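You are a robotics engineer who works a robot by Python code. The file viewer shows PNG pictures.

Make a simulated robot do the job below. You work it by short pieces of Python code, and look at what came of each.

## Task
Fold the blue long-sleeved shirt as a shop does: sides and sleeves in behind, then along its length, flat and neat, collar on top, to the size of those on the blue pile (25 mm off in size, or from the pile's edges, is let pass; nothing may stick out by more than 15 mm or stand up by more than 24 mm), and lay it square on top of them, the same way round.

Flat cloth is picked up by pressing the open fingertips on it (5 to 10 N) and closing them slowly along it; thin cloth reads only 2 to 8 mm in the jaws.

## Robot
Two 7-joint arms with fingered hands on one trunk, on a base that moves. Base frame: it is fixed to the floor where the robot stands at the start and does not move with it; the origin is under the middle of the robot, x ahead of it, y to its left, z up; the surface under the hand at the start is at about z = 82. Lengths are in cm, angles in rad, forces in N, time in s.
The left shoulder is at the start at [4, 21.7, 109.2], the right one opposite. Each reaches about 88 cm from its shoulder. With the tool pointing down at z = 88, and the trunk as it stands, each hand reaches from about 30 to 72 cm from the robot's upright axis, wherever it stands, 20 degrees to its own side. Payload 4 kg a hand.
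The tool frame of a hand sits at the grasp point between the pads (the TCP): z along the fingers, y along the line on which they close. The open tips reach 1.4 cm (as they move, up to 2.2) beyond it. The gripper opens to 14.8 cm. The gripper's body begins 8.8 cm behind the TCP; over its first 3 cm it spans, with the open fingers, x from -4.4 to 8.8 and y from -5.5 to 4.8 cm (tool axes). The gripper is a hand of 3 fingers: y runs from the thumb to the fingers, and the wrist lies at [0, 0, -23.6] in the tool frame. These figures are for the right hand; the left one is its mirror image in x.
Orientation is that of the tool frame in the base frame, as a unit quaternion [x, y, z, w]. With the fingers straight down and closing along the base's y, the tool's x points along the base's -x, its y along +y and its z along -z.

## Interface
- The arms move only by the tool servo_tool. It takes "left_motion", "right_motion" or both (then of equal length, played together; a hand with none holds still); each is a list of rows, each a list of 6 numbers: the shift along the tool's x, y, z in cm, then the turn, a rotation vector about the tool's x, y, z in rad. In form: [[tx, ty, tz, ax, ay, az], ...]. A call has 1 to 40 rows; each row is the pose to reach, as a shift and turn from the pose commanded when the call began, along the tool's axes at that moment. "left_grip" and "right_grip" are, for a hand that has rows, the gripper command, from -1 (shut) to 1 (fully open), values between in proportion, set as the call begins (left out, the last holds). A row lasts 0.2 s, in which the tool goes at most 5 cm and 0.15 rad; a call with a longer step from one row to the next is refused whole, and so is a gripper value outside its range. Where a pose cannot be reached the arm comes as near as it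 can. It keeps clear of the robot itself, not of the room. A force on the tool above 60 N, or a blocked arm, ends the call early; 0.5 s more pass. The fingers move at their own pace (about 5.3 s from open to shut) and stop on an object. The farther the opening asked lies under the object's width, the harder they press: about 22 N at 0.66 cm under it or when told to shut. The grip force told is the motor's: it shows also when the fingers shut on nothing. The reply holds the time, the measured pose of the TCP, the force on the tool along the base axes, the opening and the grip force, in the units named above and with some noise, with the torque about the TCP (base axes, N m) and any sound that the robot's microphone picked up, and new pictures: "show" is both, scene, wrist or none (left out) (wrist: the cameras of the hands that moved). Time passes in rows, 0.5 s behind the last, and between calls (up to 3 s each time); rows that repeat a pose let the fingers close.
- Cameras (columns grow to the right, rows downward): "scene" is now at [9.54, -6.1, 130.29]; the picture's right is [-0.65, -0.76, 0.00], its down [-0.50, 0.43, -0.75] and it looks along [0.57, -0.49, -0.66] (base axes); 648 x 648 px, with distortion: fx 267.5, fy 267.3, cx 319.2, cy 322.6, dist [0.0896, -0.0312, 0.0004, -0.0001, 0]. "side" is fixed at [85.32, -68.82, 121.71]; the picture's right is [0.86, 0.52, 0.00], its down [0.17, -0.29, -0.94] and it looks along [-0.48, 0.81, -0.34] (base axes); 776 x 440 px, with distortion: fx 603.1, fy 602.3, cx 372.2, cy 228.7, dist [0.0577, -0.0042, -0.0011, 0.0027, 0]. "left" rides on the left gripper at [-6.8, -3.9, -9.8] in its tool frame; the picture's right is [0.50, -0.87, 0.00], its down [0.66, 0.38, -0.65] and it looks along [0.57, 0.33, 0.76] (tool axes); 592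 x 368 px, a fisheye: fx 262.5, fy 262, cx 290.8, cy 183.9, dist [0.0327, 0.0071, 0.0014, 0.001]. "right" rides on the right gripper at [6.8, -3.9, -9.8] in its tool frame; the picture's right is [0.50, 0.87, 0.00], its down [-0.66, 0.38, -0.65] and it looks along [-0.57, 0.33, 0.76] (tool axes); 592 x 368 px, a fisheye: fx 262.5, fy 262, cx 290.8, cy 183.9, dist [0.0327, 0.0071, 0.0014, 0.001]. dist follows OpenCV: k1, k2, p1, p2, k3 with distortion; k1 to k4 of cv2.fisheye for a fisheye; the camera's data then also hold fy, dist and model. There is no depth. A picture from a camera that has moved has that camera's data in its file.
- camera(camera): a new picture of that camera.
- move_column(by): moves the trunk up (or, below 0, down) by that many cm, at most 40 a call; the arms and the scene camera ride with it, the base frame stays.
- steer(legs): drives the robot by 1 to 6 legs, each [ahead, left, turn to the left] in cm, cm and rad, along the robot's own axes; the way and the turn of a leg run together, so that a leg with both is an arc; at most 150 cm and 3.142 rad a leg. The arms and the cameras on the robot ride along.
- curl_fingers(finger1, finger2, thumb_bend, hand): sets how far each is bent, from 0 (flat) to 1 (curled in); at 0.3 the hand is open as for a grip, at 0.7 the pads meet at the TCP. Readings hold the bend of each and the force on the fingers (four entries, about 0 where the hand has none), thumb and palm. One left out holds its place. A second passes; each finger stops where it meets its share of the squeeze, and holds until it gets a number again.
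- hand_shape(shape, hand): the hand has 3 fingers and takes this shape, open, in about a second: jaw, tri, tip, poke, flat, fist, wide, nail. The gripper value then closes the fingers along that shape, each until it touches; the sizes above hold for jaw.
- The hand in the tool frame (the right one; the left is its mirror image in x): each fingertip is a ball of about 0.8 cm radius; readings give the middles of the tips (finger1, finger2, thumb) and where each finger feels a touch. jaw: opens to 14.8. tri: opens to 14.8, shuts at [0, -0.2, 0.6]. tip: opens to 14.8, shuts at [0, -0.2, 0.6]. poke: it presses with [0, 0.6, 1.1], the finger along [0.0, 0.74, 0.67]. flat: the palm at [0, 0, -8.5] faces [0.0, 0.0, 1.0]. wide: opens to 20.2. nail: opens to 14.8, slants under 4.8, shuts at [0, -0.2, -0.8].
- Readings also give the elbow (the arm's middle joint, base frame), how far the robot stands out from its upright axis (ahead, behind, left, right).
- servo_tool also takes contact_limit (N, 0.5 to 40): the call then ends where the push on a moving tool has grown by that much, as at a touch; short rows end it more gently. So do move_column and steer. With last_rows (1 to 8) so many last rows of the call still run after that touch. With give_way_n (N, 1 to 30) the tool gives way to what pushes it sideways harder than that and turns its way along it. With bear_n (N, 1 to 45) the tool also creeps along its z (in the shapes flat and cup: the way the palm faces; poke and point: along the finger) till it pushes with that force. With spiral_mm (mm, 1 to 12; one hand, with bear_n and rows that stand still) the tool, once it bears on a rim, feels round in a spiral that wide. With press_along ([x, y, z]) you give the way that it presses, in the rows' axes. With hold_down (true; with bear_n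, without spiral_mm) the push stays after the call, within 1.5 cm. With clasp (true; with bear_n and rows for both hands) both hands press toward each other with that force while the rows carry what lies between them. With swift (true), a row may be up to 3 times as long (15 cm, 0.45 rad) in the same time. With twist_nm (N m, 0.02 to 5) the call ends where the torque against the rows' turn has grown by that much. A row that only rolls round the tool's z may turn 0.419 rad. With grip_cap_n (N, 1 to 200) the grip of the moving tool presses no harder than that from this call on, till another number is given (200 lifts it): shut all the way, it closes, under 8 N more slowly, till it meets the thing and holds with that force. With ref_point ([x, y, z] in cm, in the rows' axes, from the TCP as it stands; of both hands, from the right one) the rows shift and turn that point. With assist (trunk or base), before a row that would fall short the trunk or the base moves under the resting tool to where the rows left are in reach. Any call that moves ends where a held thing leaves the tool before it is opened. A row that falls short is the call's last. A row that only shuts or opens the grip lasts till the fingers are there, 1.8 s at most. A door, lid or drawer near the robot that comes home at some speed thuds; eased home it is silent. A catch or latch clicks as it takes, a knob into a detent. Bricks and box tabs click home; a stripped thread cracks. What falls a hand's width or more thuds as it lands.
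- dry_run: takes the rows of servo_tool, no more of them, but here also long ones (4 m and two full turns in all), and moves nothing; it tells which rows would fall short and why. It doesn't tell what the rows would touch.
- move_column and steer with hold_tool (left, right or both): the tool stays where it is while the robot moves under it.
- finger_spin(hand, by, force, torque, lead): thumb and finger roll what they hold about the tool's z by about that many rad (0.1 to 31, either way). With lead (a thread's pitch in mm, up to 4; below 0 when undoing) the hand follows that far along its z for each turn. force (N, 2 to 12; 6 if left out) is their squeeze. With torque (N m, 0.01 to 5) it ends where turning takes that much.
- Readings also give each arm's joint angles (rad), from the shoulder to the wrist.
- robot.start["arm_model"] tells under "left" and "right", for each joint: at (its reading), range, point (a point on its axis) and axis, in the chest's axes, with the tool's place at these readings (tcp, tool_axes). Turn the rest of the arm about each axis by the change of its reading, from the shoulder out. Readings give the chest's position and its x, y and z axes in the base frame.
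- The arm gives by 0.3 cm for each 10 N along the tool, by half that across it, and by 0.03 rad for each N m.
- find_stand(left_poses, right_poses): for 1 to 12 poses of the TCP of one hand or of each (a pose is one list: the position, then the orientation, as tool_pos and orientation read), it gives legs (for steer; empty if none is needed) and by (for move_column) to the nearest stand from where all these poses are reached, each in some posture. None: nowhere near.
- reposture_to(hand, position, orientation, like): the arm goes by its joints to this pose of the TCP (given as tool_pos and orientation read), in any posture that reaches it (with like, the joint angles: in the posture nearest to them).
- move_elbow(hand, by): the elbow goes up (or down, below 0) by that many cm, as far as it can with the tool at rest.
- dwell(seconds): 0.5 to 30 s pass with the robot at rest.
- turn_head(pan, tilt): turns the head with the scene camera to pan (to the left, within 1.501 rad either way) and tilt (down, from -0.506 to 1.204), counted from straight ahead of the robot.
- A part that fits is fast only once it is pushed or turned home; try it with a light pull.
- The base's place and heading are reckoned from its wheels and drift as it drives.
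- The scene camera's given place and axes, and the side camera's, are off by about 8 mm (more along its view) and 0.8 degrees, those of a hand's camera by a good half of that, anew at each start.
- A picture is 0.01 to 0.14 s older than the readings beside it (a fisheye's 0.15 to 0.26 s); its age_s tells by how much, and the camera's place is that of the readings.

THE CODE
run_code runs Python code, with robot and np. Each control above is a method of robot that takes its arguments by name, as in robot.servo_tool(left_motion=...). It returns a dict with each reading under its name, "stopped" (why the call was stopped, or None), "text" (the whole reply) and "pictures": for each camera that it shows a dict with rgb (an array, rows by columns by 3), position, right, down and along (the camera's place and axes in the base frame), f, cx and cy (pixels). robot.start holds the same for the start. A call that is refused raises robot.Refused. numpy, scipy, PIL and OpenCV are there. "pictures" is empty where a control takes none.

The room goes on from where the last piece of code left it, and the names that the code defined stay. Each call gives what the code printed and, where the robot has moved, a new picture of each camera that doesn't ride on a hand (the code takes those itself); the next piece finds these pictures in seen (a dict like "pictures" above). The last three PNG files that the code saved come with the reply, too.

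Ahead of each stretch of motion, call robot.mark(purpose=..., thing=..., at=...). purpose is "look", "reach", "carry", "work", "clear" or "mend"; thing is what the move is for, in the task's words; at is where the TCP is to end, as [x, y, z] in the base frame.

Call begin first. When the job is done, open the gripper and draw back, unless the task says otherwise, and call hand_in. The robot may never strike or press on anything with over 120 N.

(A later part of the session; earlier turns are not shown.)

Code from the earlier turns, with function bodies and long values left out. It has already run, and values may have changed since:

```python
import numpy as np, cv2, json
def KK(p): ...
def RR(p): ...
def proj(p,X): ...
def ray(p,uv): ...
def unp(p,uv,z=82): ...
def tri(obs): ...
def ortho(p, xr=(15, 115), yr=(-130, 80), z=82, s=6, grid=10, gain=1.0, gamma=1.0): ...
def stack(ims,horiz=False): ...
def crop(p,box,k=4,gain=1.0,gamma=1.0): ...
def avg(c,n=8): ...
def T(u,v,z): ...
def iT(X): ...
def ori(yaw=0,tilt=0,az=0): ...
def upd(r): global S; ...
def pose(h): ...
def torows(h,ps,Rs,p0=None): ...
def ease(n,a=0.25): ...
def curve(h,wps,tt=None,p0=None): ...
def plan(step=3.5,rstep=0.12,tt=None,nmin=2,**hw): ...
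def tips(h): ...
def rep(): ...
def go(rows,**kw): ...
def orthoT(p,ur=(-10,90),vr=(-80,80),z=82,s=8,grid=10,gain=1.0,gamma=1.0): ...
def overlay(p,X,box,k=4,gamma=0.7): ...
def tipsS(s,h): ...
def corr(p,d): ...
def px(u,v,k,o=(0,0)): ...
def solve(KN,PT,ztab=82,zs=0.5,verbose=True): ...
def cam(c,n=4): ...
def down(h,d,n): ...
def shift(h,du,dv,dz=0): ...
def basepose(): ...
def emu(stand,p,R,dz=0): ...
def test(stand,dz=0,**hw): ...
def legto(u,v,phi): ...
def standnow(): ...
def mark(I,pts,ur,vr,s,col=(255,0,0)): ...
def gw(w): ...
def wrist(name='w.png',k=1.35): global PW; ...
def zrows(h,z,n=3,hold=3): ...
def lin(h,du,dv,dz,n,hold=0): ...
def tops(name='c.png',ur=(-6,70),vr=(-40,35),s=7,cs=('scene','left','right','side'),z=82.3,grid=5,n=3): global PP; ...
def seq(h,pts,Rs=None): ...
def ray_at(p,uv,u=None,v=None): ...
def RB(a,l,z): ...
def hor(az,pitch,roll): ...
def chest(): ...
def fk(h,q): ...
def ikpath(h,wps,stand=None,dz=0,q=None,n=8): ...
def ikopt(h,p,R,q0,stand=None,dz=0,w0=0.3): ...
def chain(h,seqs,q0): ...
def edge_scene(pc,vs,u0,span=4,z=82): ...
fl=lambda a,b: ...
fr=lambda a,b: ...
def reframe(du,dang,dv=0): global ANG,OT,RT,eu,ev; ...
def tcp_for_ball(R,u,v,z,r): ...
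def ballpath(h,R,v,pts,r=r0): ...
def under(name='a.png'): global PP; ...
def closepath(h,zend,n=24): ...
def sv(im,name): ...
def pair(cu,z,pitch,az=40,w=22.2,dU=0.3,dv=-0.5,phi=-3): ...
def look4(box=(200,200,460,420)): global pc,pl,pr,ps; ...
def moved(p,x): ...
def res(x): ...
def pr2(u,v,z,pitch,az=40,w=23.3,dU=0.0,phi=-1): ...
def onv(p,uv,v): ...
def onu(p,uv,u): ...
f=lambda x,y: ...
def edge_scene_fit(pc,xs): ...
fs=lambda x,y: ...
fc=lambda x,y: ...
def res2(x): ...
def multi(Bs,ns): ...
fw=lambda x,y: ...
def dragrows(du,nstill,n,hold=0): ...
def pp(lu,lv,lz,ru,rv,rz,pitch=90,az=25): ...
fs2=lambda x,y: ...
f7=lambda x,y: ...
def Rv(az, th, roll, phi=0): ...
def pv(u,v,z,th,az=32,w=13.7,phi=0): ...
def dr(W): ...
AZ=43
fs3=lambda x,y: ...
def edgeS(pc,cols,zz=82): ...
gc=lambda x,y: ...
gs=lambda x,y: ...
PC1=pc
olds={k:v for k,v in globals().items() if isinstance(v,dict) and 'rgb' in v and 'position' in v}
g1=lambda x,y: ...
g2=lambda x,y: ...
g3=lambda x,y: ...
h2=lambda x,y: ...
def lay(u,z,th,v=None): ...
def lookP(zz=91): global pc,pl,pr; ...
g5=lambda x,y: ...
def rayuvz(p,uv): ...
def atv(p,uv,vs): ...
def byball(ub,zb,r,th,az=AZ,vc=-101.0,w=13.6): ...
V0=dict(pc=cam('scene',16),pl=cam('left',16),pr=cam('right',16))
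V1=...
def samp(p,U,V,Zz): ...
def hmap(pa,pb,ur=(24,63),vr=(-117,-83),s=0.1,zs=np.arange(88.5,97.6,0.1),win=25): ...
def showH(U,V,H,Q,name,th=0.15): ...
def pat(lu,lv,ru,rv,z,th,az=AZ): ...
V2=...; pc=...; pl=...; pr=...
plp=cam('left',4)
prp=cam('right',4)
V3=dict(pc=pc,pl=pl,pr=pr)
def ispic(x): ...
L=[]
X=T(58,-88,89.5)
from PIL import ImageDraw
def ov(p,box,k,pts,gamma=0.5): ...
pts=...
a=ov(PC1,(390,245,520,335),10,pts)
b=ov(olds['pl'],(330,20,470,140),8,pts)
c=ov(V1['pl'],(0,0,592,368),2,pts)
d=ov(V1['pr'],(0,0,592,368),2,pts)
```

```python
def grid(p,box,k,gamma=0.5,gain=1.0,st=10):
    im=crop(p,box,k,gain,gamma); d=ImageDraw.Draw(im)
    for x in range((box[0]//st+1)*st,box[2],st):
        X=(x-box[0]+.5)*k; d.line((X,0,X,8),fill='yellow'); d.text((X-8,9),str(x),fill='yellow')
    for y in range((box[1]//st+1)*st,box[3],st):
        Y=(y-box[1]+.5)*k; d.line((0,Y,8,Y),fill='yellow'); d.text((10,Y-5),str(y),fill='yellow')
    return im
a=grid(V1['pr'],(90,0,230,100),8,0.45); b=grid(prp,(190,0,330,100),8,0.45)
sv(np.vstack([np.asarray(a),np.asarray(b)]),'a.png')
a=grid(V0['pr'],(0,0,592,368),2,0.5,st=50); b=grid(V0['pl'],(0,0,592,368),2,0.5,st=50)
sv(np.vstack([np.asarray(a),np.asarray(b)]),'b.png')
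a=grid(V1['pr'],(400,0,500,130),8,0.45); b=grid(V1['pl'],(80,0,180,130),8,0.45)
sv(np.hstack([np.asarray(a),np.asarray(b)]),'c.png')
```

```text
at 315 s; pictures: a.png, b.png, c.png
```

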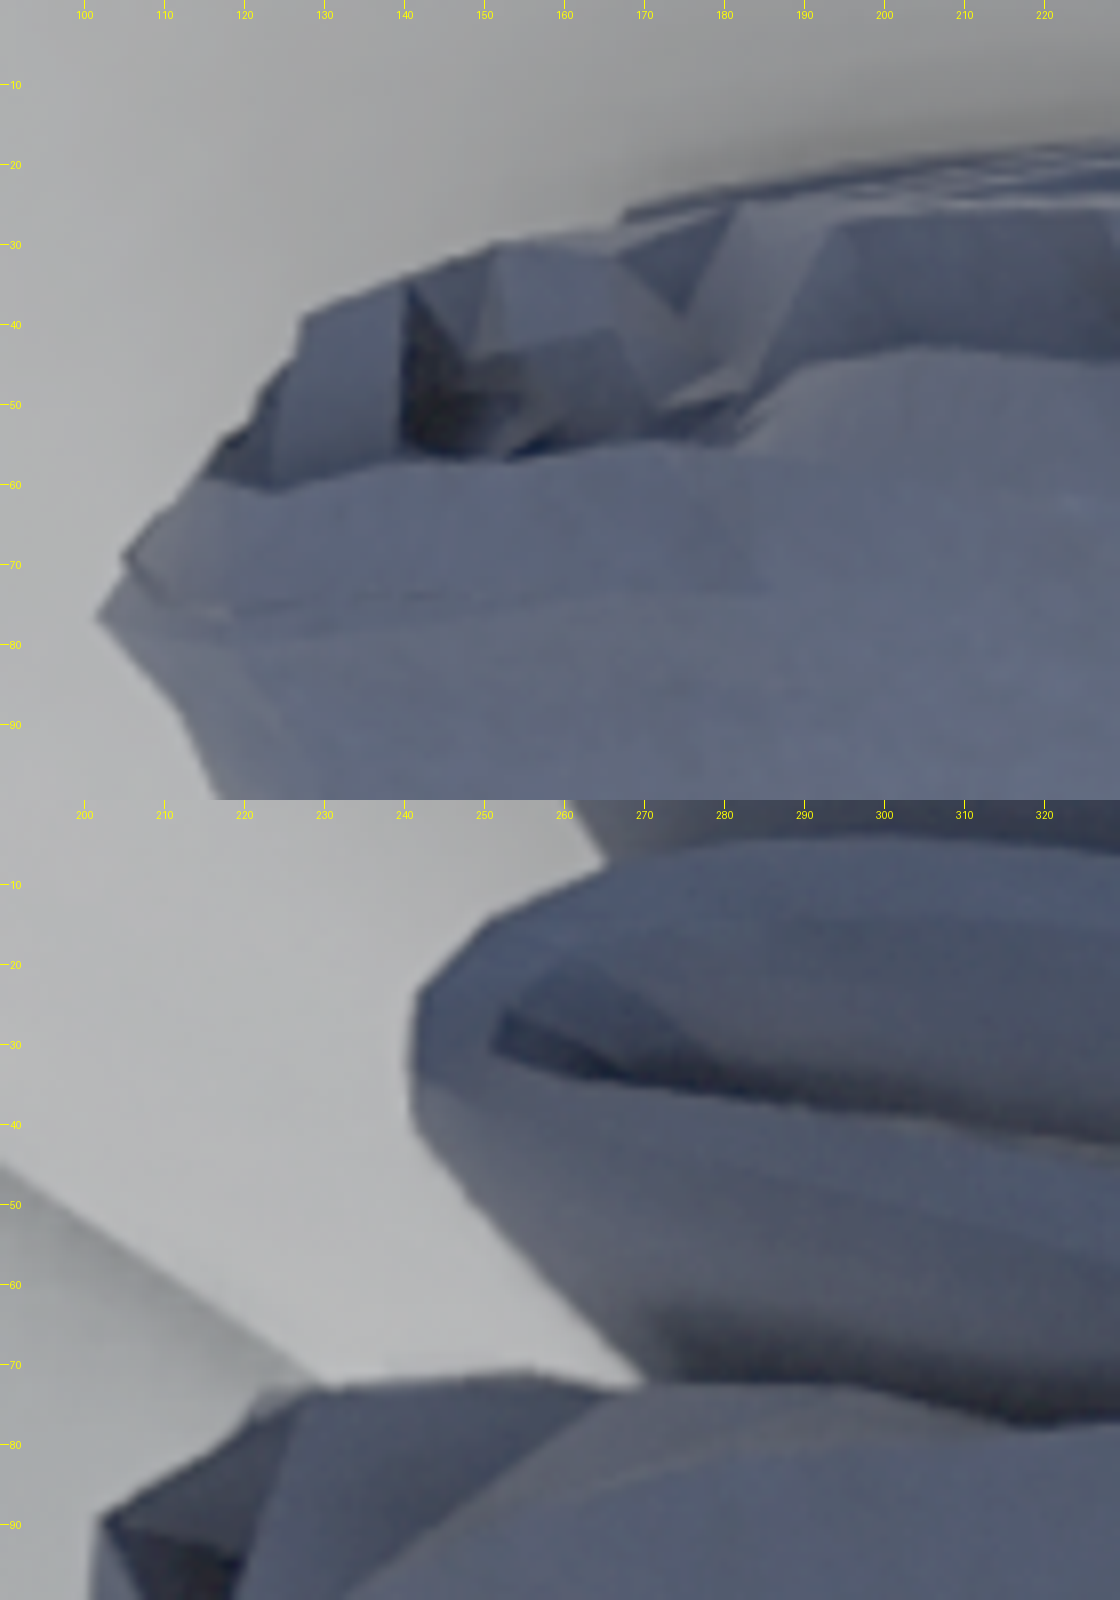

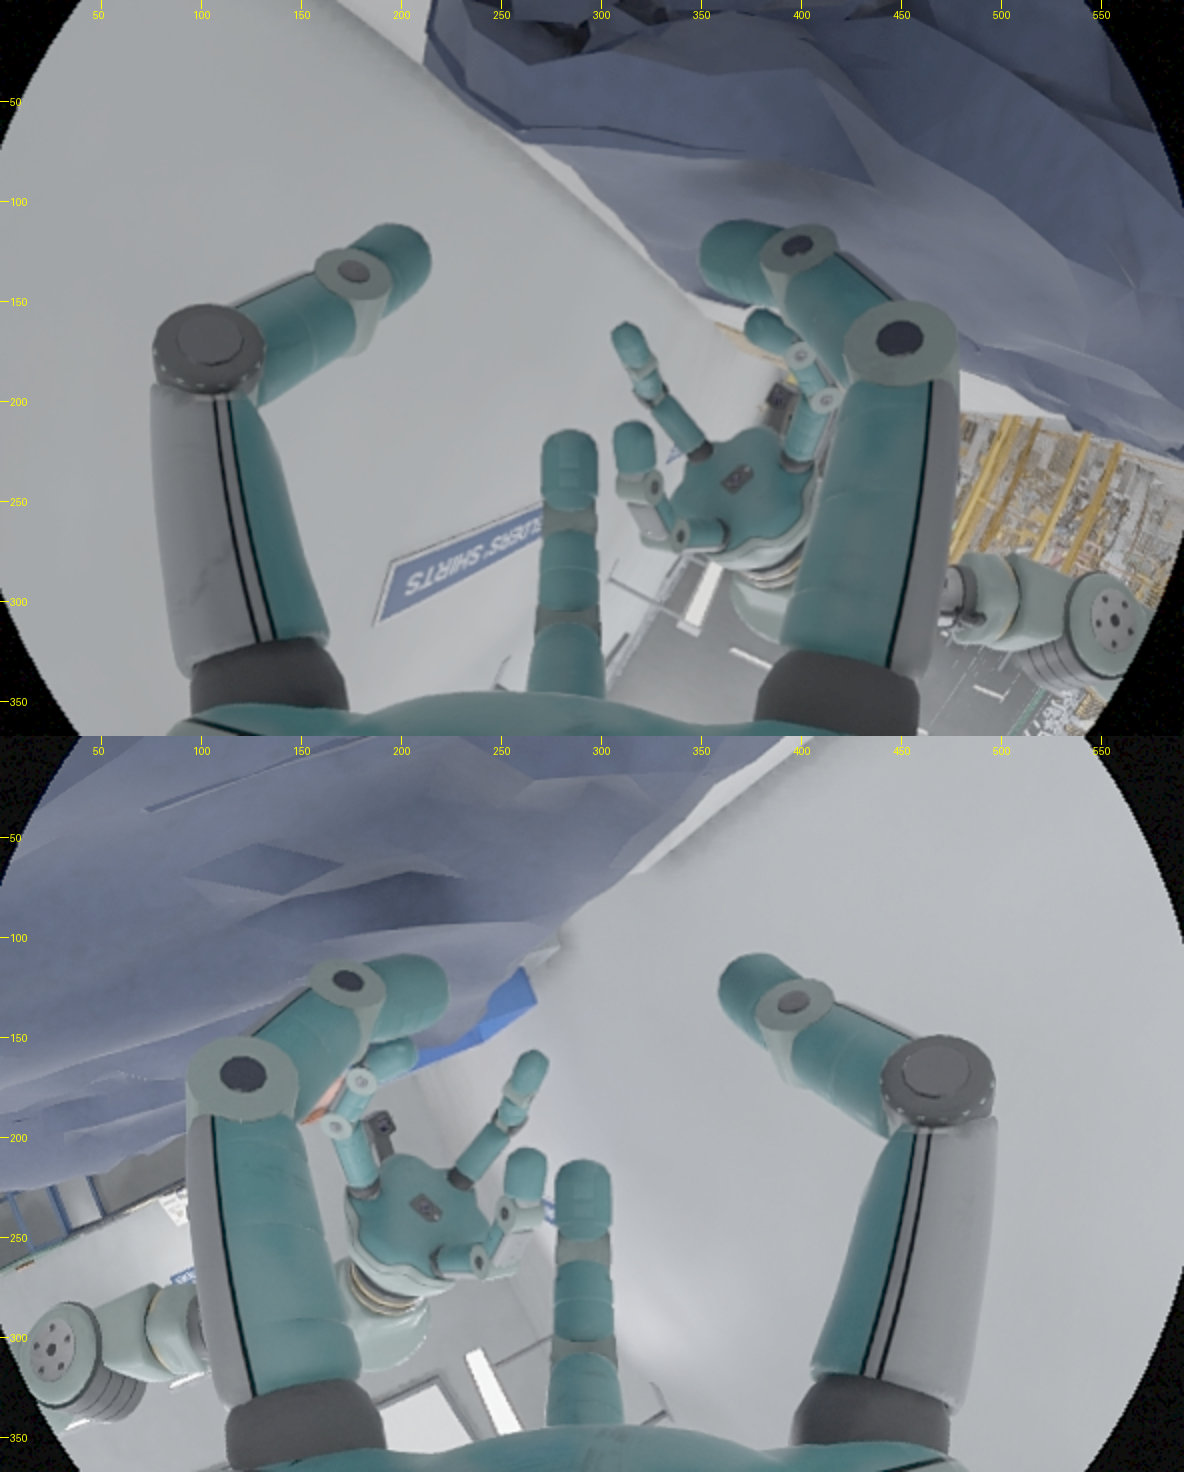

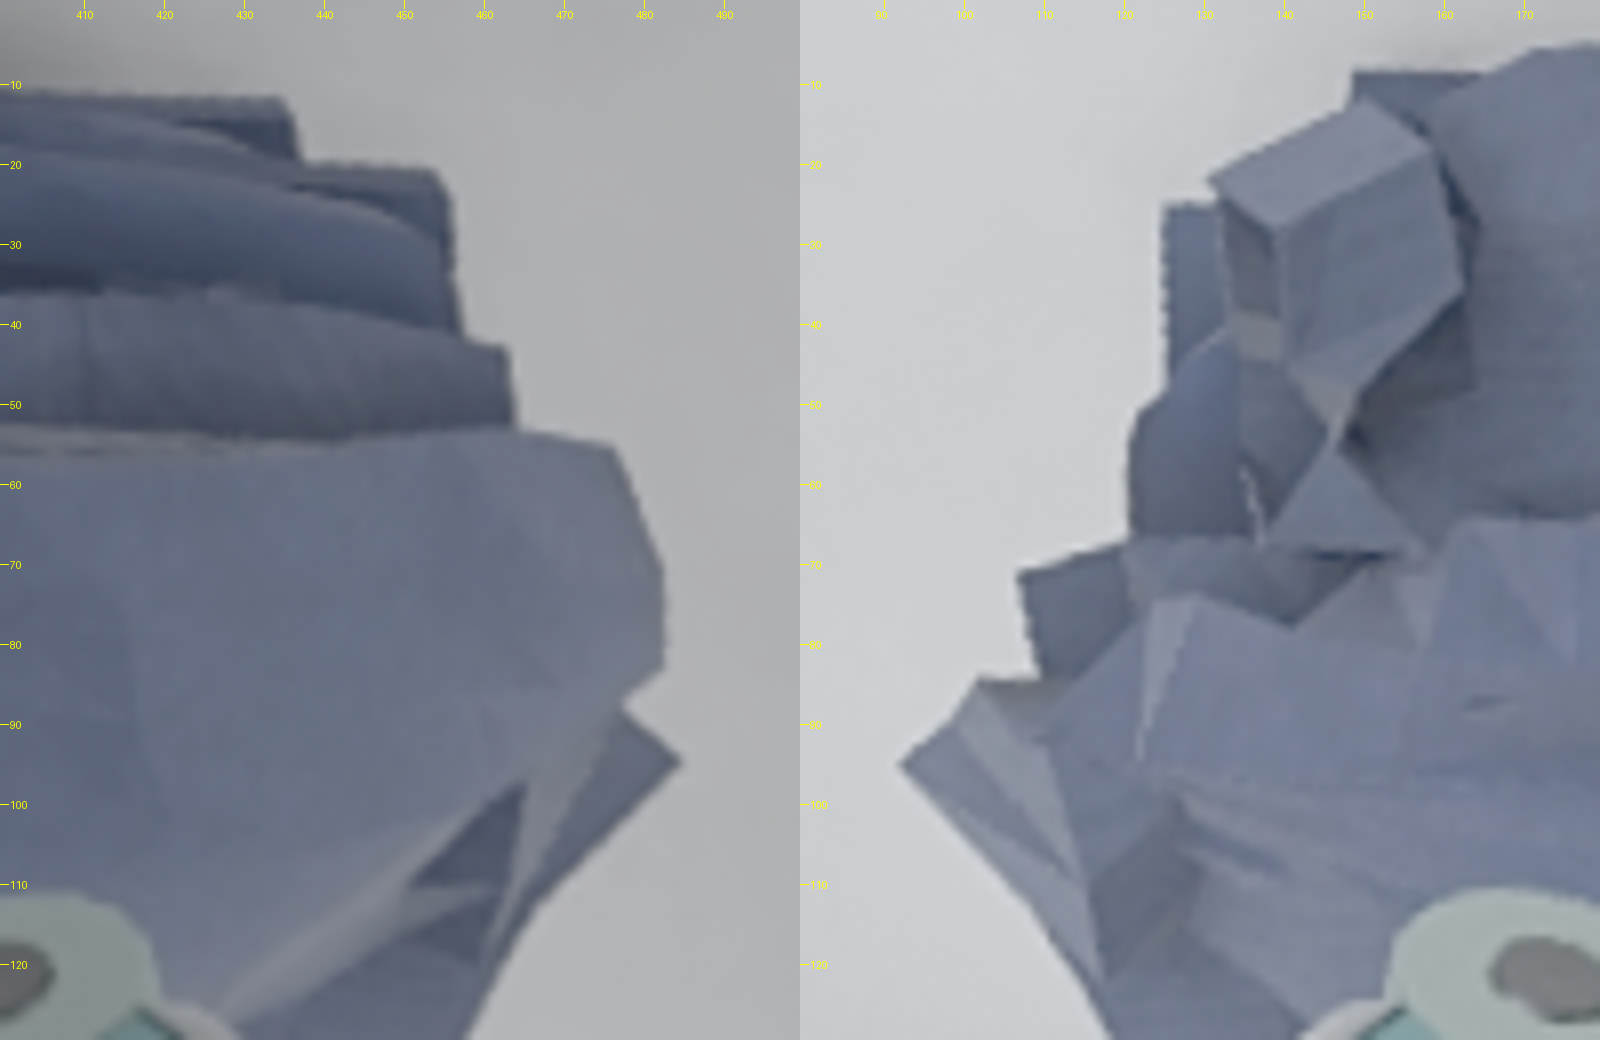

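```python
def atz(p,uv,zs):
    o,d=rayuvz(p,uv); return [np.round(o+d*(z-o[2])/d[2],1).tolist() for z in zs]
print('V1pr corner',atz(V1['pr'],(167.5,26),[83,84,86.5,89.3]))
for uv in [(265,7.5),(251,14),(241.5,23),(240.5,33),(241.5,41),(270,72)]: print('prp',uv,atv(prp,uv,[-113,-114,-115]))
# silhouette plane of the pile's far fold in prp : two rays span a plane tangent to the fold
o,d1=rayuvz(prp,(241.5,41)); _,d2=rayuvz(prp,(270,72)); n=np.cross(d1,d2); n/=np.linalg.norm(n); print('n',n.round(3), 'u at z=89.5,90 (v=-110):',[round(o[0]-(n[1]*(-110-o[1])+n[2]*(z-o[2]))/n[0],2) for z in (89.3,89.7,90)])
a=grid(plp,(250,0,420,150),7,0.45); sv(a,'a.png')
sv(grid(pc,(235,355,395,425),9,0.45,1.1),'b.png')
```

```text
V1pr corner [[59.2, -114.1, 83.0], [58.6, -114.2, 84.0], [57.2, -114.5, 86.5], [55.6, -114.7, 89.3]]
prp (265, 7.5) [[59.7, -113.0, 87.4], [58.9, -114.0, 88.1], [58.0, -115.0, 88.7]]
prp (251, 14) [[60.3, -113.0, 87.8], [59.4, -114.0, 88.4], [58.4, -115.0, 89.0]]
prp (241.5, 23) [[60.6, -113.0, 88.4], [59.6, -114.0, 88.9], [58.6, -115.0, 89.4]]
prp (240.5, 33) [[60.4, -113.0, 88.9], [59.4, -114.0, 89.4], [58.5, -115.0, 89.8]]
prp (241.5, 41) [[60.1, -113.0, 89.3], [59.2, -114.0, 89.7], [58.2, -115.0, 90.1]]
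prp (270, 72) [[58.0, -113.0, 90.4], [57.3, -114.0, 90.7], [56.7, -115.0, 91.0]]
n [ 0.474 -0.056  0.879] u at z=89.5,90 (v=-110): [np.float64(60.38), np.float64(59.64), np.float64(59.08)]
at 315 s; pictures: a.png, b.png
```

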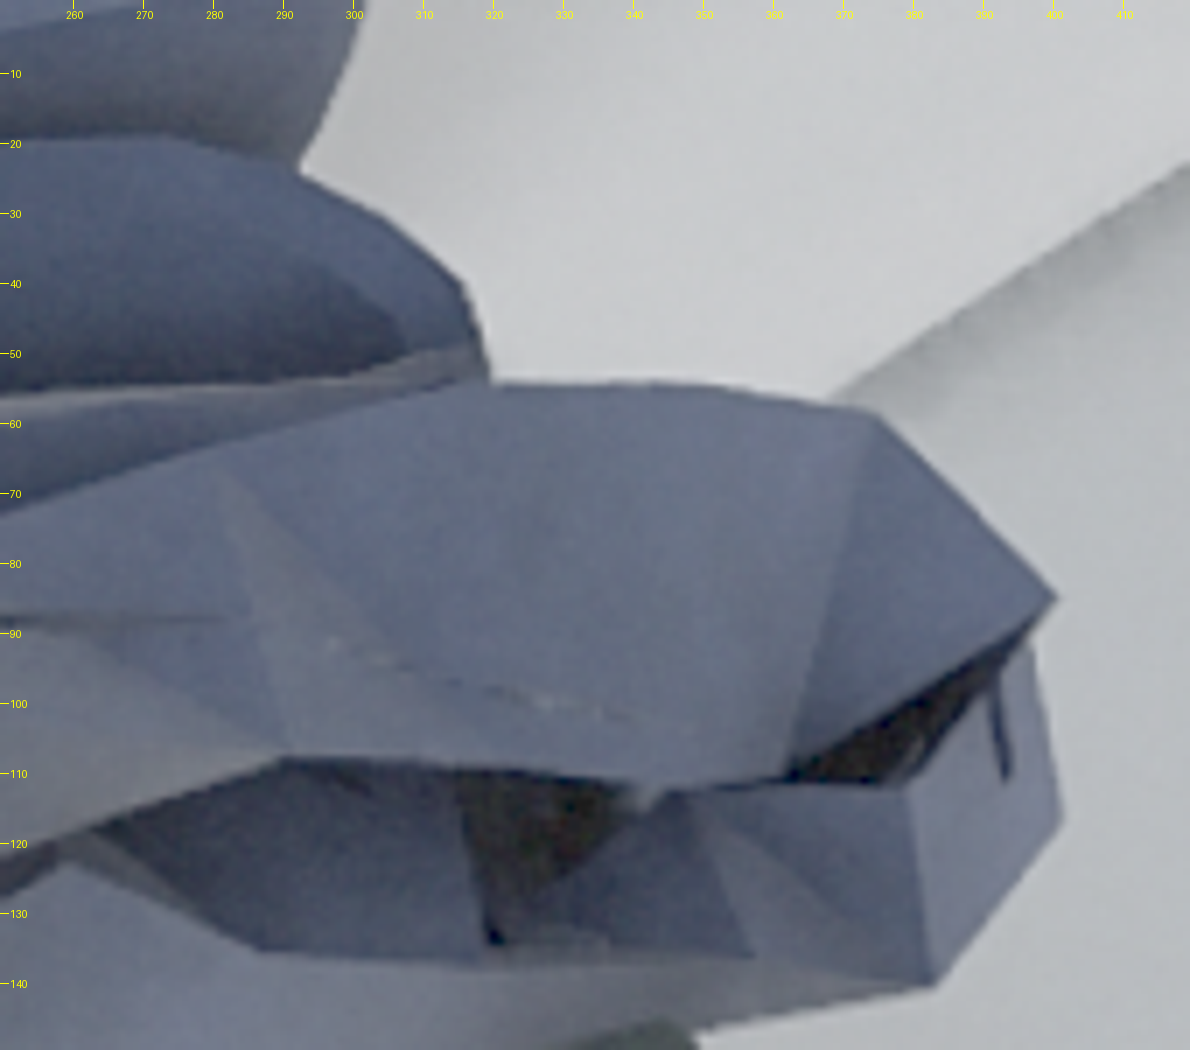

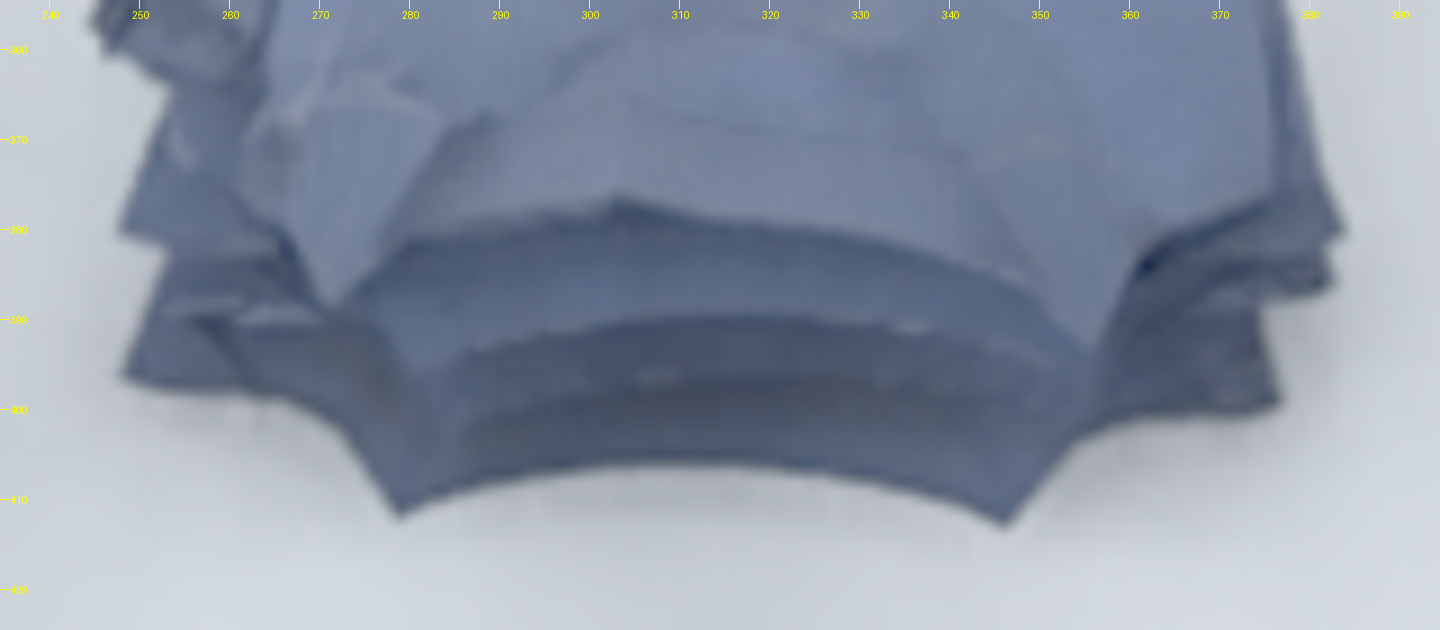

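```python
for nm,uv,zs in [('bottom tipL',(278.8,412.3),[82,83,84,85]),('bottom tipR',(346.2,413.2),[82,83,84,85]),('bottom neck',(311,406),[83,84,85]),('bottom shL',(247.7,396.7),[82,83,84]),('bottom shR',(377,399.6),[82,83,84]),
   ('mid neck',(316,396),[86,87,88]),('top neck',(317,389.3),[88.5,89.5,90.5]),('top tipL',(280,397),[88,89,90]),('top tipR',(355,397),[88,89,90]),('top shR',(384,380.5),[88,89,90]),('mid shR',(383,386.5),[85,86,87]),('top shL',(247.5,380.5),[86,87,88,89]),
   ('our tipL',(271.5,389.3),[89.5,90.5,91.5]),('our tipR',(355.5,394.5),[89,90,91]),('our neck',(317,379.5),[90,91,92,93]),('our shR',(376,375.5),[90,91,92])]:
    print(nm,atz(pc,uv,zs))
print('V1pr', [ (uv,atz(V1['pr'],uv,zs)) for uv,zs in [((435,11.5),[82,83,84]),((454.5,21),[85,86,87]),((463,42.5),[88,89,90])]])
print('V1pl', [ (uv,atz(V1['pl'],uv,zs)) for uv,zs in [((148.5,8),[82,83,84]),((124.5,25),[85,86,87]),((106.5,71),[88,89,90])]])
print(tri([(pc,(377,399.6)),(V1['pr'],(435,11.5))]) , iT(tri([(pc,(377,399.6)),(V1['pr'],(435,11.5))])[0]))
for a,b,c in [((247.7,396.7),'pl',(148.5,8)),((247.5,380.5),'pl',(124.5,25)),((383,386.5),'pr',(454.5,21)),((384,380.5),'pr',(454.5,21)),((384,380.5),'pr',(463,42.5)),((271.5,389.3),'pl',(92,95)),((355.5,394.5),'pr',(485,94.7)),((376,375.5),'pr',(476,55.3))]:
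    X,e=tri([(pc,a),(V1[b],c)]); print(a,b,c,iT(X).round(2),e)
```

```text
bottom tipL [[26.5, -92.7, 82.0], [25.8, -92.8, 83.0], [25.0, -93.0, 84.0], [24.3, -93.2, 85.0]]
bottom tipR [[26.3, -106.7, 82.0], [25.5, -106.6, 83.0], [24.8, -106.5, 84.0], [24.1, -106.3, 85.0]]
bottom neck [[27.3, -99.4, 83.0], [26.5, -99.4, 84.0], [25.7, -99.4, 85.0]]
bottom shL [[30.6, -85.3, 82.0], [29.7, -85.6, 83.0], [28.9, -86.0, 84.0]]
bottom shR [[29.8, -113.7, 82.0], [29.0, -113.4, 83.0], [28.2, -113.2, 84.0]]
mid neck [[27.4, -100.4, 86.0], [26.5, -100.4, 87.0], [25.7, -100.5, 88.0]]
top neck [[26.9, -100.6, 88.5], [26.1, -100.7, 89.5], [25.2, -100.7, 90.5]]
top tipL [[25.5, -93.5, 88.0], [24.7, -93.7, 89.0], [23.8, -93.9, 90.0]]
top tipR [[25.5, -108.0, 88.0], [24.7, -107.8, 89.0], [23.9, -107.7, 90.0]]
top shR [[29.8, -114.4, 88.0], [28.8, -114.1, 89.0], [27.9, -113.8, 90.0]]
mid shR [[30.8, -114.8, 85.0], [29.9, -114.5, 86.0], [29.1, -114.2, 87.0]]
top shL [[31.6, -85.6, 86.0], [30.7, -86.0, 87.0], [29.7, -86.3, 88.0], [28.8, -86.7, 89.0]]
our tipL [[26.1, -91.9, 89.5], [25.2, -92.2, 90.5], [24.4, -92.4, 91.5]]
our tipR [[25.3, -108.0, 89.0], [24.4, -107.8, 90.0], [23.6, -107.7, 91.0]]
our neck [[28.1, -100.6, 90.0], [27.2, -100.7, 91.0], [26.2, -100.7, 92.0], [25.3, -100.7, 93.0]]
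our shR [[29.2, -112.5, 90.0], [28.3, -112.2, 91.0], [27.3, -111.9, 92.0]]
V1pr [((435, 11.5), [[28.9, -114.6, 82.0], [29.3, -114.7, 83.0], [29.7, -114.8, 84.0]]), ((454.5, 21), [[27.8, -114.2, 85.0], [28.3, -114.3, 86.0], [28.9, -114.4, 87.0]]), ((463, 42.5), [[28.1, -112.6, 88.0], [28.7, -112.7, 89.0], [29.2, -112.9, 90.0]])]
V1pl [((148.5, 8), [[29.6, -85.6, 82.0], [30.1, -85.6, 83.0], [30.5, -85.5, 84.0]]), ((124.5, 25), [[27.9, -86.8, 85.0], [28.4, -86.6, 86.0], [29.0, -86.5, 87.0]]), ((106.5, 71), [[26.3, -90.7, 88.0], [27.0, -90.4, 89.0], [27.6, -90.1, 90.0]])]
(array([  35.39013231, -120.32972816,   82.50937933]), [array([2.7, 0.5]), array([-1.9,  4.5])]) [  29.24404431 -114.11683114   82.50937933]
(247.7, 396.7) pl (148.5, 8) [ 29.96 -85.56  82.75] [array([0.1, 0. ]), array([-0. , -0.1])]
(247.5, 380.5) pl (124.5, 25) [ 29.59 -86.38  88.17] [array([0., 0.]), array([-0.1, -0.1])]
(383, 386.5) pr (454.5, 21) [  28.95 -114.29   87.09] [array([0.6, 0.1]), array([-0.5,  1. ])]
(384, 380.5) pr (454.5, 21) [  29.54 -114.43   88.22] [array([0.4, 0.1]), array([-0.4,  0.7])]
(384, 380.5) pr (463, 42.5) [  28.67 -113.39   89.38] [array([-3.2, -0.7]), array([ 3.1, -5.8])]
(271.5, 389.3) pl (92, 95) [ 25.34 -92.16  90.38] [array([ 0.2, -0.1]), array([-0.2, -0.3])]
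(355.5, 394.5) pr (485, 94.7) [  24.88 -107.93   89.45] [array([0., 0.]), array([-0.,  0.])]
(376, 375.5) pr (476, 55.3) [  28.25 -112.17   91.02] [array([-0.,  0.]), array([ 0., -0.])]
at 315 s; pictures: none, as the robot has not moved
```

```python
a=grid(V1['pl'],(400,10,500,110),7,0.45); b=grid(V2['pl'],(280,0,380,100),7,0.45); c=grid(V3['pl'],(280,0,380,100),7,0.45); d=grid(V1['pc'],(255,270,305,320),14,0.45,st=5)
sv(np.vstack([np.hstack([np.asarray(a),np.asarray(b)]),np.hstack([np.asarray(c),np.asarray(d)])]),'a.png')
a=grid(V1['pr'],(90,10,190,110),7,0.4); b=grid(V2['pr'],(215,10,315,110),7,0.4); c=grid(V3['pr'],(215,10,315,110),7,0.4); d=grid(V0['pr'],(200,0,300,100),7,0.4)
sv(np.vstack([np.hstack([np.asarray(a),np.asarray(b)]),np.hstack([np.asarray(c),np.asarray(d)])]),'b.png')
```

```text
at 315 s; pictures: a.png, b.png
```

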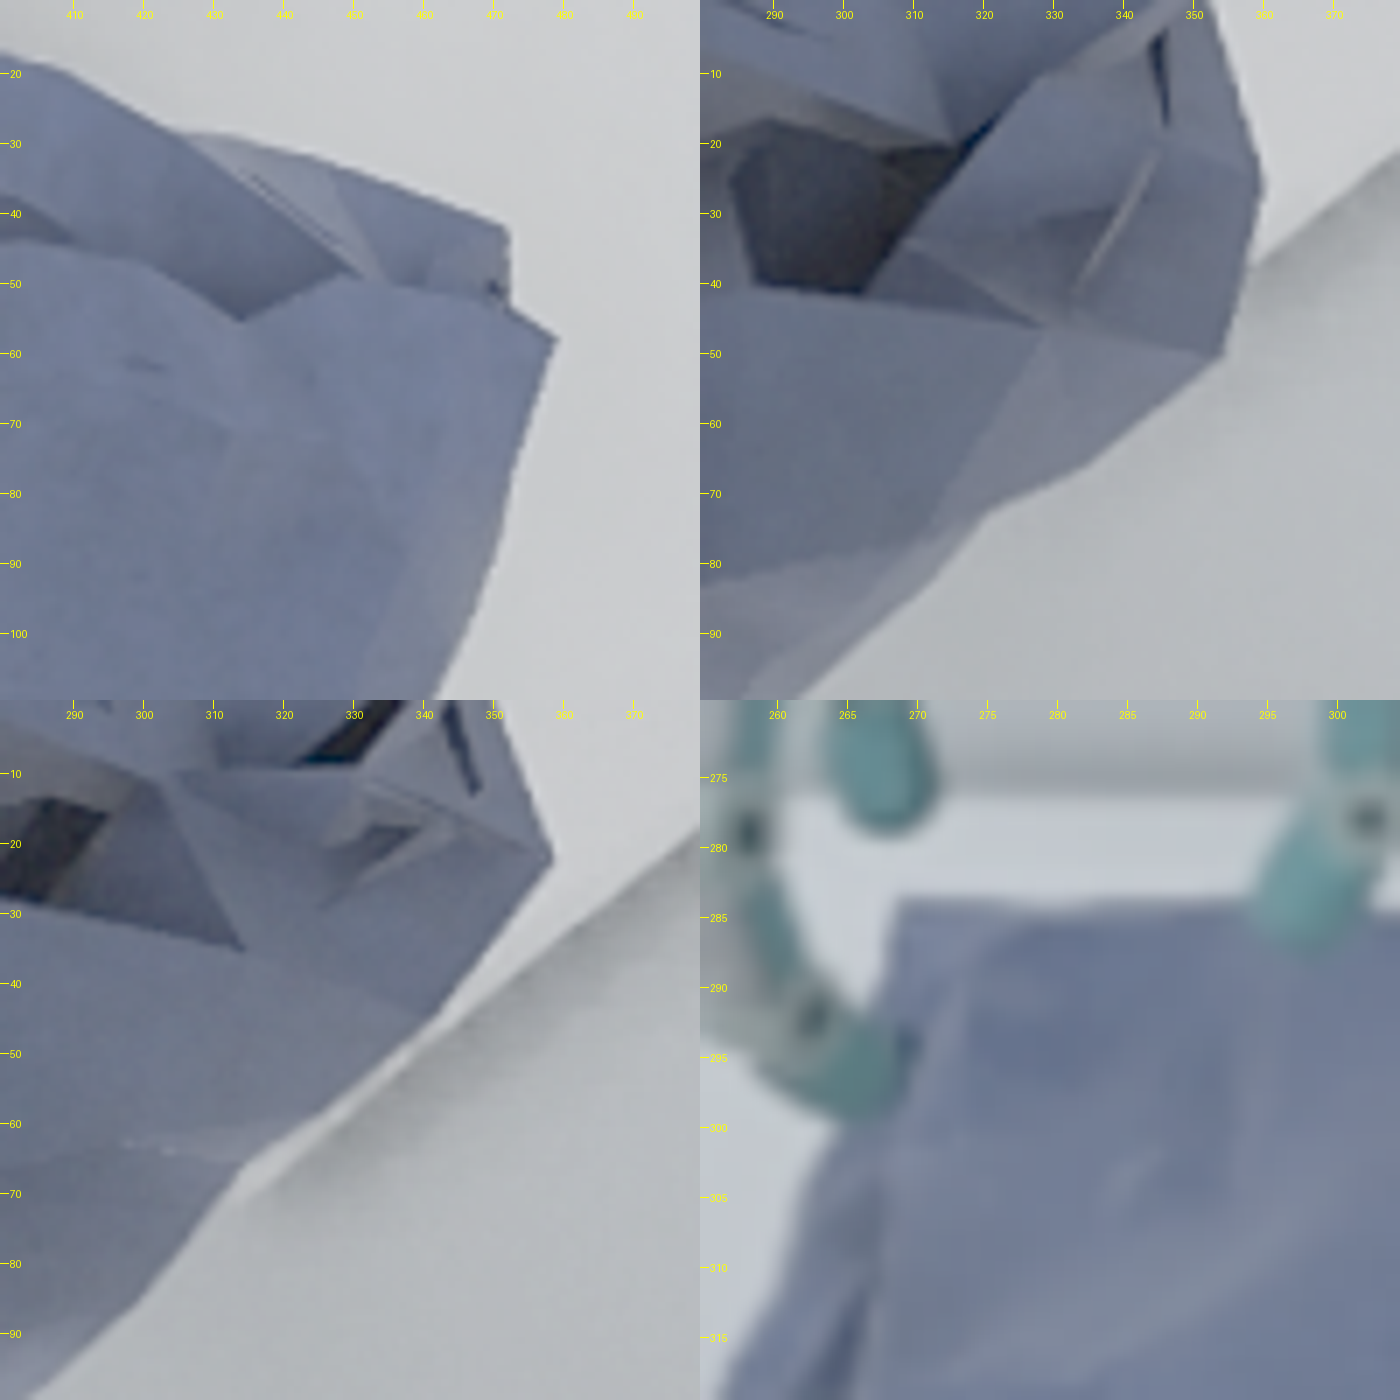

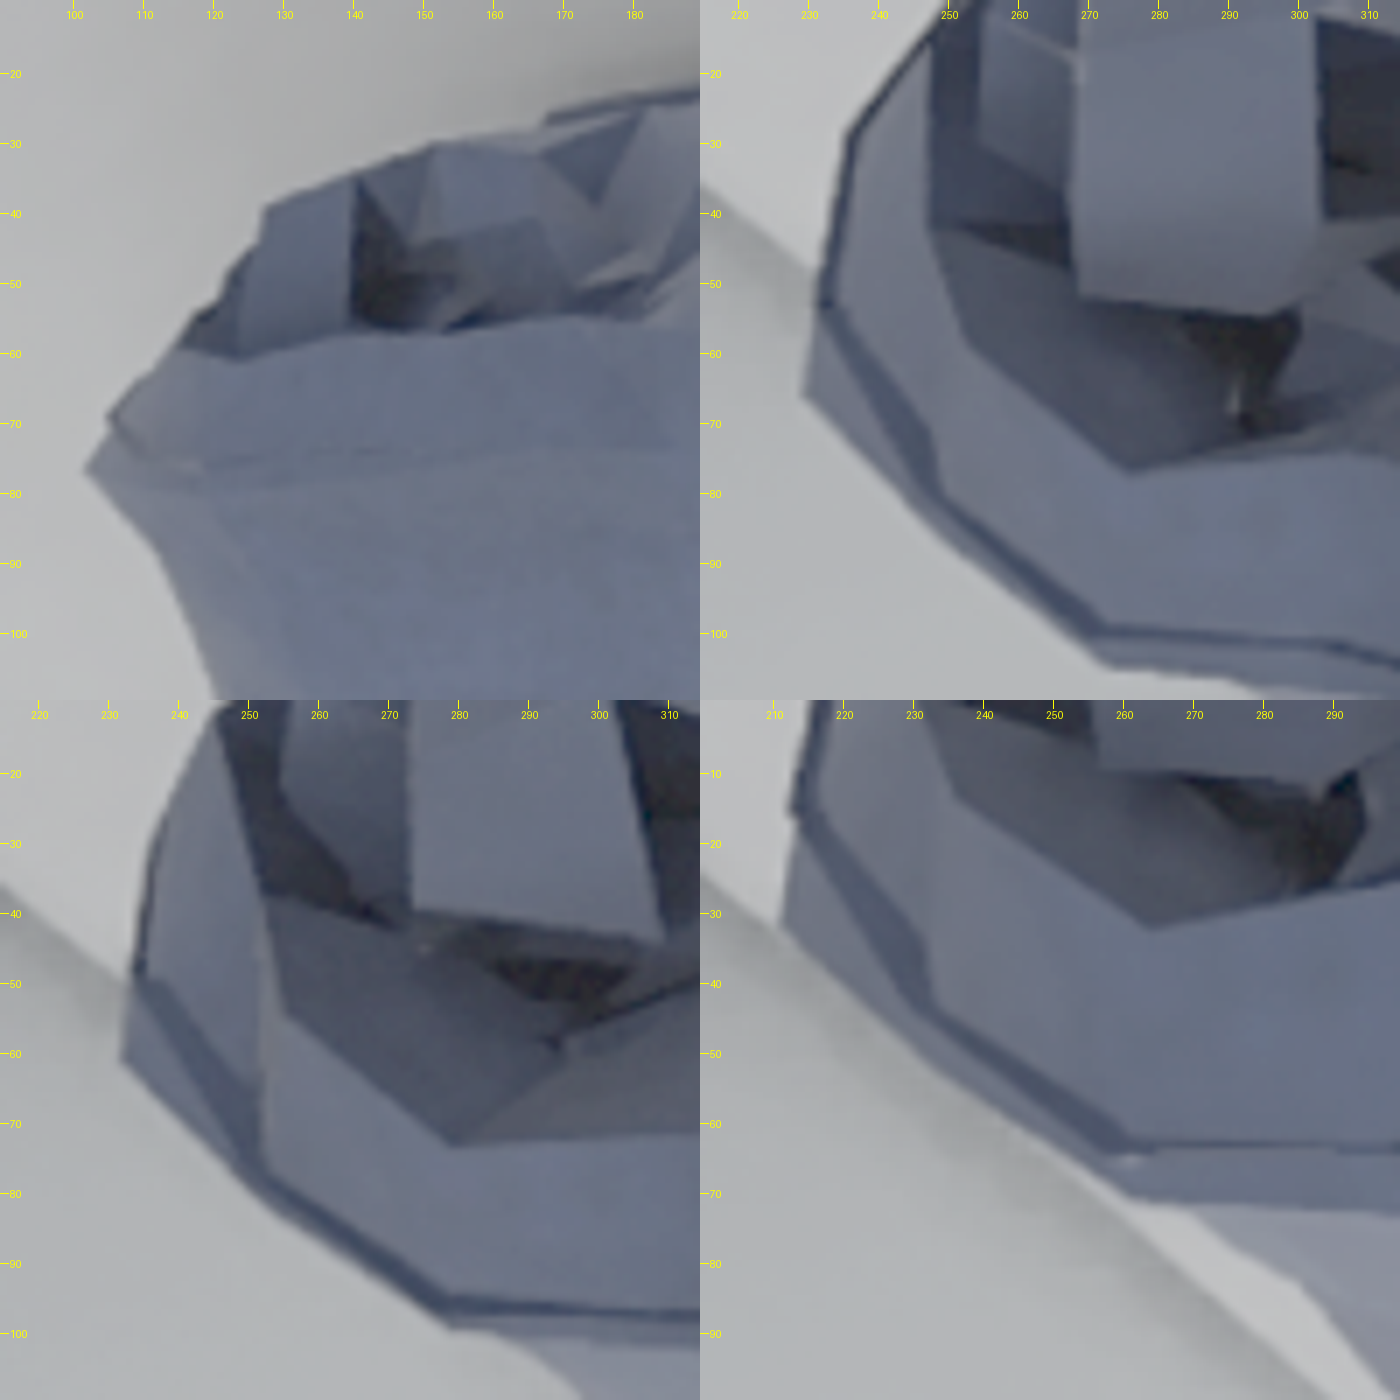

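```python
for nm,obs in [('L top',[(V1['pl'],(479,58)),(V2['pl'],(354.3,50.5))]),('L top+sc',[(V1['pl'],(479,58)),(V2['pl'],(354.3,50.5)),(V1['pc'],(268.3,283.7))]),('L apex?',[(V1['pl'],(472.3,42.3)),(V2['pl'],(360,26))]),('L apex2?',[(V1['pl'],(472.3,53)),(V2['pl'],(360,26))]),
   ('R apex',[(V1['pr'],(101.3,76.5)),(V2['pr'],(229,66)),(V0['pr'],(211,31.5))]),('R apex b',[(V1['pr'],(104.5,69)),(V2['pr'],(231.5,53)),(V0['pr'],(212.5,15.5))]),('R edge',[(V1['pr'],(124,61)),(V2['pr'],(276,77)),(V0['pr'],(264,32.3))]),
   ('R top',[(V2['pr'],(272.5,104.5)),(V0['pr'],(261,70.5))]),('R lower',[(V1['pr'],(117,54)),(V2['pr'],(235.5,28.5))])]:
    X,e=tri(obs); print(nm,iT(X).round(2),[x.tolist() for x in e])
# the far silhouette in V1 hand pictures: where its rays pass z=93,94
for uv in [(479,58),(472,78),(468,94),(461,110),(450,140),(420,195),(400,228),(395,243)]: print('V1pl',uv,atz(V1['pl'],uv,[92.5,93.5,94.5]))
for uv in [(101.3,76.5),(111,87),(117,100),(130,135),(158,195),(175,225),(190,249)]: print('V1pr',uv,atz(V1['pr'],uv,[92.5,93.5,94.5]))
```

```text
L top [ 60.18 -86.8   94.63] [[0.7, -0.1], [-1.5, -0.3]]
L top+sc [ 60.03 -86.66  94.74] [[0.7, -1.5], [-1.2, 0.8], [0.4, 0.0]]
L apex? [ 59.67 -85.65  94.04] [[3.0, -0.4], [-6.9, -1.3]]
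L apex2? [ 60.59 -86.6   93.55] [[3.8, -0.5], [-8.2, -1.4]]
R apex [  60.34 -112.55   94.7 ] [[-0.5, -0.1], [0.3, -0.3], [1.0, 0.2]]
R apex b [  60.11 -113.02   94.23] [[-0.5, -0.1], [-0.1, -0.0], [1.5, -0.2]]
R edge [  57.13 -113.42   94.95] [[-0.9, 0.0], [-0.0, -0.3], [2.5, -0.1]]
R top [  57.34 -112.54   95.89] [[-0.7, 0.2], [1.0, -0.3]]
R lower [  59.26 -113.96   93.34] [[-3.4, -0.3], [7.6, -1.2]]
V1pl (479, 58) [[62.2, -87.2, 92.5], [61.2, -87.0, 93.5], [60.2, -86.8, 94.5]]
V1pl (472, 78) [[62.2, -89.3, 92.5], [61.2, -89.0, 93.5], [60.3, -88.7, 94.5]]
V1pl (468, 94) [[62.4, -91.0, 92.5], [61.5, -90.7, 93.5], [60.5, -90.3, 94.5]]
V1pl (461, 110) [[62.4, -92.9, 92.5], [61.4, -92.5, 93.5], [60.4, -92.0, 94.5]]
V1pl (450, 140) [[62.6, -96.7, 92.5], [61.7, -96.0, 93.5], [60.7, -95.4, 94.5]]
V1pl (420, 195) [[62.2, -105.3, 92.5], [61.2, -104.2, 93.5], [60.3, -103.2, 94.5]]
V1pl (400, 228) [[61.8, -112.2, 92.5], [60.9, -110.8, 93.5], [59.9, -109.4, 94.5]]
V1pl (395, 243) [[62.5, -116.2, 92.5], [61.5, -114.6, 93.5], [60.6, -113.0, 94.5]]
V1pr (101.3, 76.5) [[62.5, -112.0, 92.5], [61.5, -112.2, 93.5], [60.5, -112.5, 94.5]]
V1pr (111, 87) [[61.8, -110.7, 92.5], [60.8, -111.0, 93.5], [59.8, -111.3, 94.5]]
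V1pr (117, 100) [[61.6, -109.2, 92.5], [60.7, -109.6, 93.5], [59.7, -110.0, 94.5]]
V1pr (130, 135) [[61.9, -105.0, 92.5], [60.9, -105.6, 93.5], [60.0, -106.2, 94.5]]
V1pr (158, 195) [[62.1, -95.9, 92.5], [61.2, -97.0, 93.5], [60.2, -98.0, 94.5]]
V1pr (175, 225) [[62.1, -89.8, 92.5], [61.1, -91.2, 93.5], [60.1, -92.5, 94.5]]
V1pr (190, 249) [[62.0, -83.6, 92.5], [61.0, -85.3, 93.5], [60.0, -86.9, 94.5]]
at 315 s; pictures: none, as the robot has not moved
```

```python
print(AZ)
def camat(p,h,pos,R):
    # the picture dict p moved to another tool pose
    p0,R0=pose(h)
    from scipy.spatial.transform import Rotation as Rot
    M0=R0.as_matrix() if isinstance(R0,Rot) else np.array(R0); M1=R.as_matrix() if isinstance(R,Rot) else np.array(R)
    D=M1@M0.T; q=dict(p)
    q['position']=pos+D@(np.array(p['position'])-p0)
    for k in ('right','down','along'): q[k]=D@np.array(p[k])
    return q
for B in [pat(22,-82,22,-118,101,44),pat(20,-80,20,-120,103,40),pat(18,-80,18,-120,104,30),pat(24,-78,24,-122,102,35)]:
    ql=camat(pl,'left',*B[0]); qr=camat(pr,'right',*B[1])
    print(iT(ql['position']).round(1),[proj(ql,T(*x))[0].round(0).tolist() for x in [(25,-93,83.5),(25,-93,90),(25,-107,83.5),(60,-87,84),(61,-87,95)]])
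    print(iT(qr['position']).round(1),[proj(qr,T(*x))[0].round(0).tolist() for x in [(25,-107,83.5),(25,-107,90),(25,-93,83.5),(60,-114,84),(61,-113,95)]])
    print(dr([pat(52,-88,52,-112.5,103,44),pat(38,-83,38,-117,104,42),B]))
```

```text
43
[ 17.3 -70.3 100.1] [[209.0, 7.0], [231.0, 60.0], [200.0, 67.0], [447.0, -22.0], [481.0, 41.0]]
[  16.9 -129.6   99.9] [[368.0, 9.0], [346.0, 62.0], [378.0, 69.0], [128.0, -21.0], [99.0, 44.0]]
every row is in reach
[ 15.4 -68.3 101.8] [[206.0, 2.0], [229.0, 47.0], [199.0, 59.0], [425.0, -38.0], [461.0, 18.0]]
[  15.  -131.6  101.5] [[371.0, 4.0], [348.0, 50.0], [380.0, 61.0], [150.0, -38.0], [118.0, 22.0]]
every row is in reach
[ 13.6 -68.3 102. ] [[186.0, -6.0], [217.0, 34.0], [184.0, 53.0], [393.0, -75.0], [436.0, -25.0]]
[  13.3 -131.6  101.7] [[391.0, -4.0], [360.0, 36.0], [394.0, 55.0], [183.0, -75.0], [143.0, -21.0]]
right hand would fall short: row 3 (row 3: joint 4 at its end (1 is at the shoulder); short by 1.5 cm and 0.017 rad; the last pose is in reach with the trunk moved by -5.0 cm; with assist the robot lo
[ 19.5 -66.3 100.4] [[161.0, 34.0], [187.0, 80.0], [168.0, 83.0], [391.0, -43.0], [433.0, 13.0]]
[  19.1 -133.6  100.1] [[416.0, 36.0], [390.0, 82.0], [410.0, 85.0], [184.0, -43.0], [147.0, 17.0]]
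every row is in reach
at 315 s; pictures: scene, side
```

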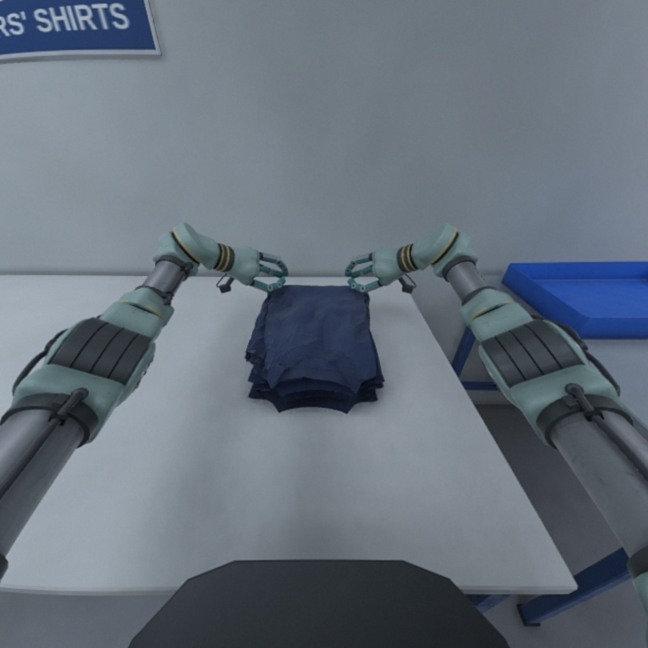

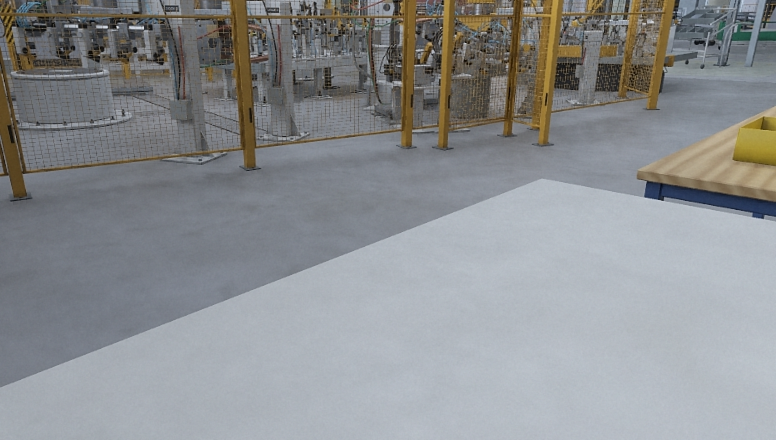

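```python
for (u,dv,z,th,az) in [(36,26,100,60,43),(34,28,99,60,50),(30,26,100,65,43),(26,24,101,65,35),(22,24,102,70,30),(36,28,98,50,55)]:
    B=pat(u,-100+dv,u,-100-dv,z,th,az)
    ql=camat(pl,'left',*B[0]); qr=camat(pr,'right',*B[1])
    print((u,dv,z,th,az),iT(ql['position']).round(1),[proj(ql,T(*x))[0].round(0).tolist() for x in [(25,-93,83.5),(25,-93,90),(25,-107,83.5),(60,-87,84),(61,-87,95)]])
    print('   ',dr([pat(52,-86,52,-114,102,46),B]))
```

```text
(36, 26, 100, 60, 43) [ 31.2 -62.3 100.4] [[131.0, 60.0], [131.0, 110.0], [147.0, 98.0], [396.0, 50.0], [416.0, 122.0]]
    every row is in reach
(34, 28, 99, 60, 50) [ 29.9 -60.1  98.2] [[157.0, 52.0], [159.0, 101.0], [170.0, 83.0], [414.0, 47.0], [429.0, 119.0]]
    every row is in reach
(30, 26, 100, 65, 43) [ 25.3 -62.3 100.8] [[190.0, 52.0], [188.0, 100.0], [189.0, 92.0], [431.0, 72.0], [445.0, 140.0]]
    every row is in reach
(26, 24, 101, 65, 35) [ 20.6 -64.8 103.3] [[213.0, 62.0], [214.0, 108.0], [201.0, 108.0], [434.0, 83.0], [453.0, 145.0]]
    every row is in reach
(22, 24, 102, 70, 30) [ 16.5 -65.2 105.6] [[248.0, 76.0], [248.0, 118.0], [225.0, 122.0], [443.0, 110.0], [459.0, 167.0]]
    every row is in reach
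(36, 28, 98, 50, 55) [ 32.8 -60.   95.7] [[130.0, 66.0], [142.0, 115.0], [154.0, 87.0], [399.0, 11.0], [423.0, 86.0]]
    every row is in reach
at 315 s; pictures: scene, side
```

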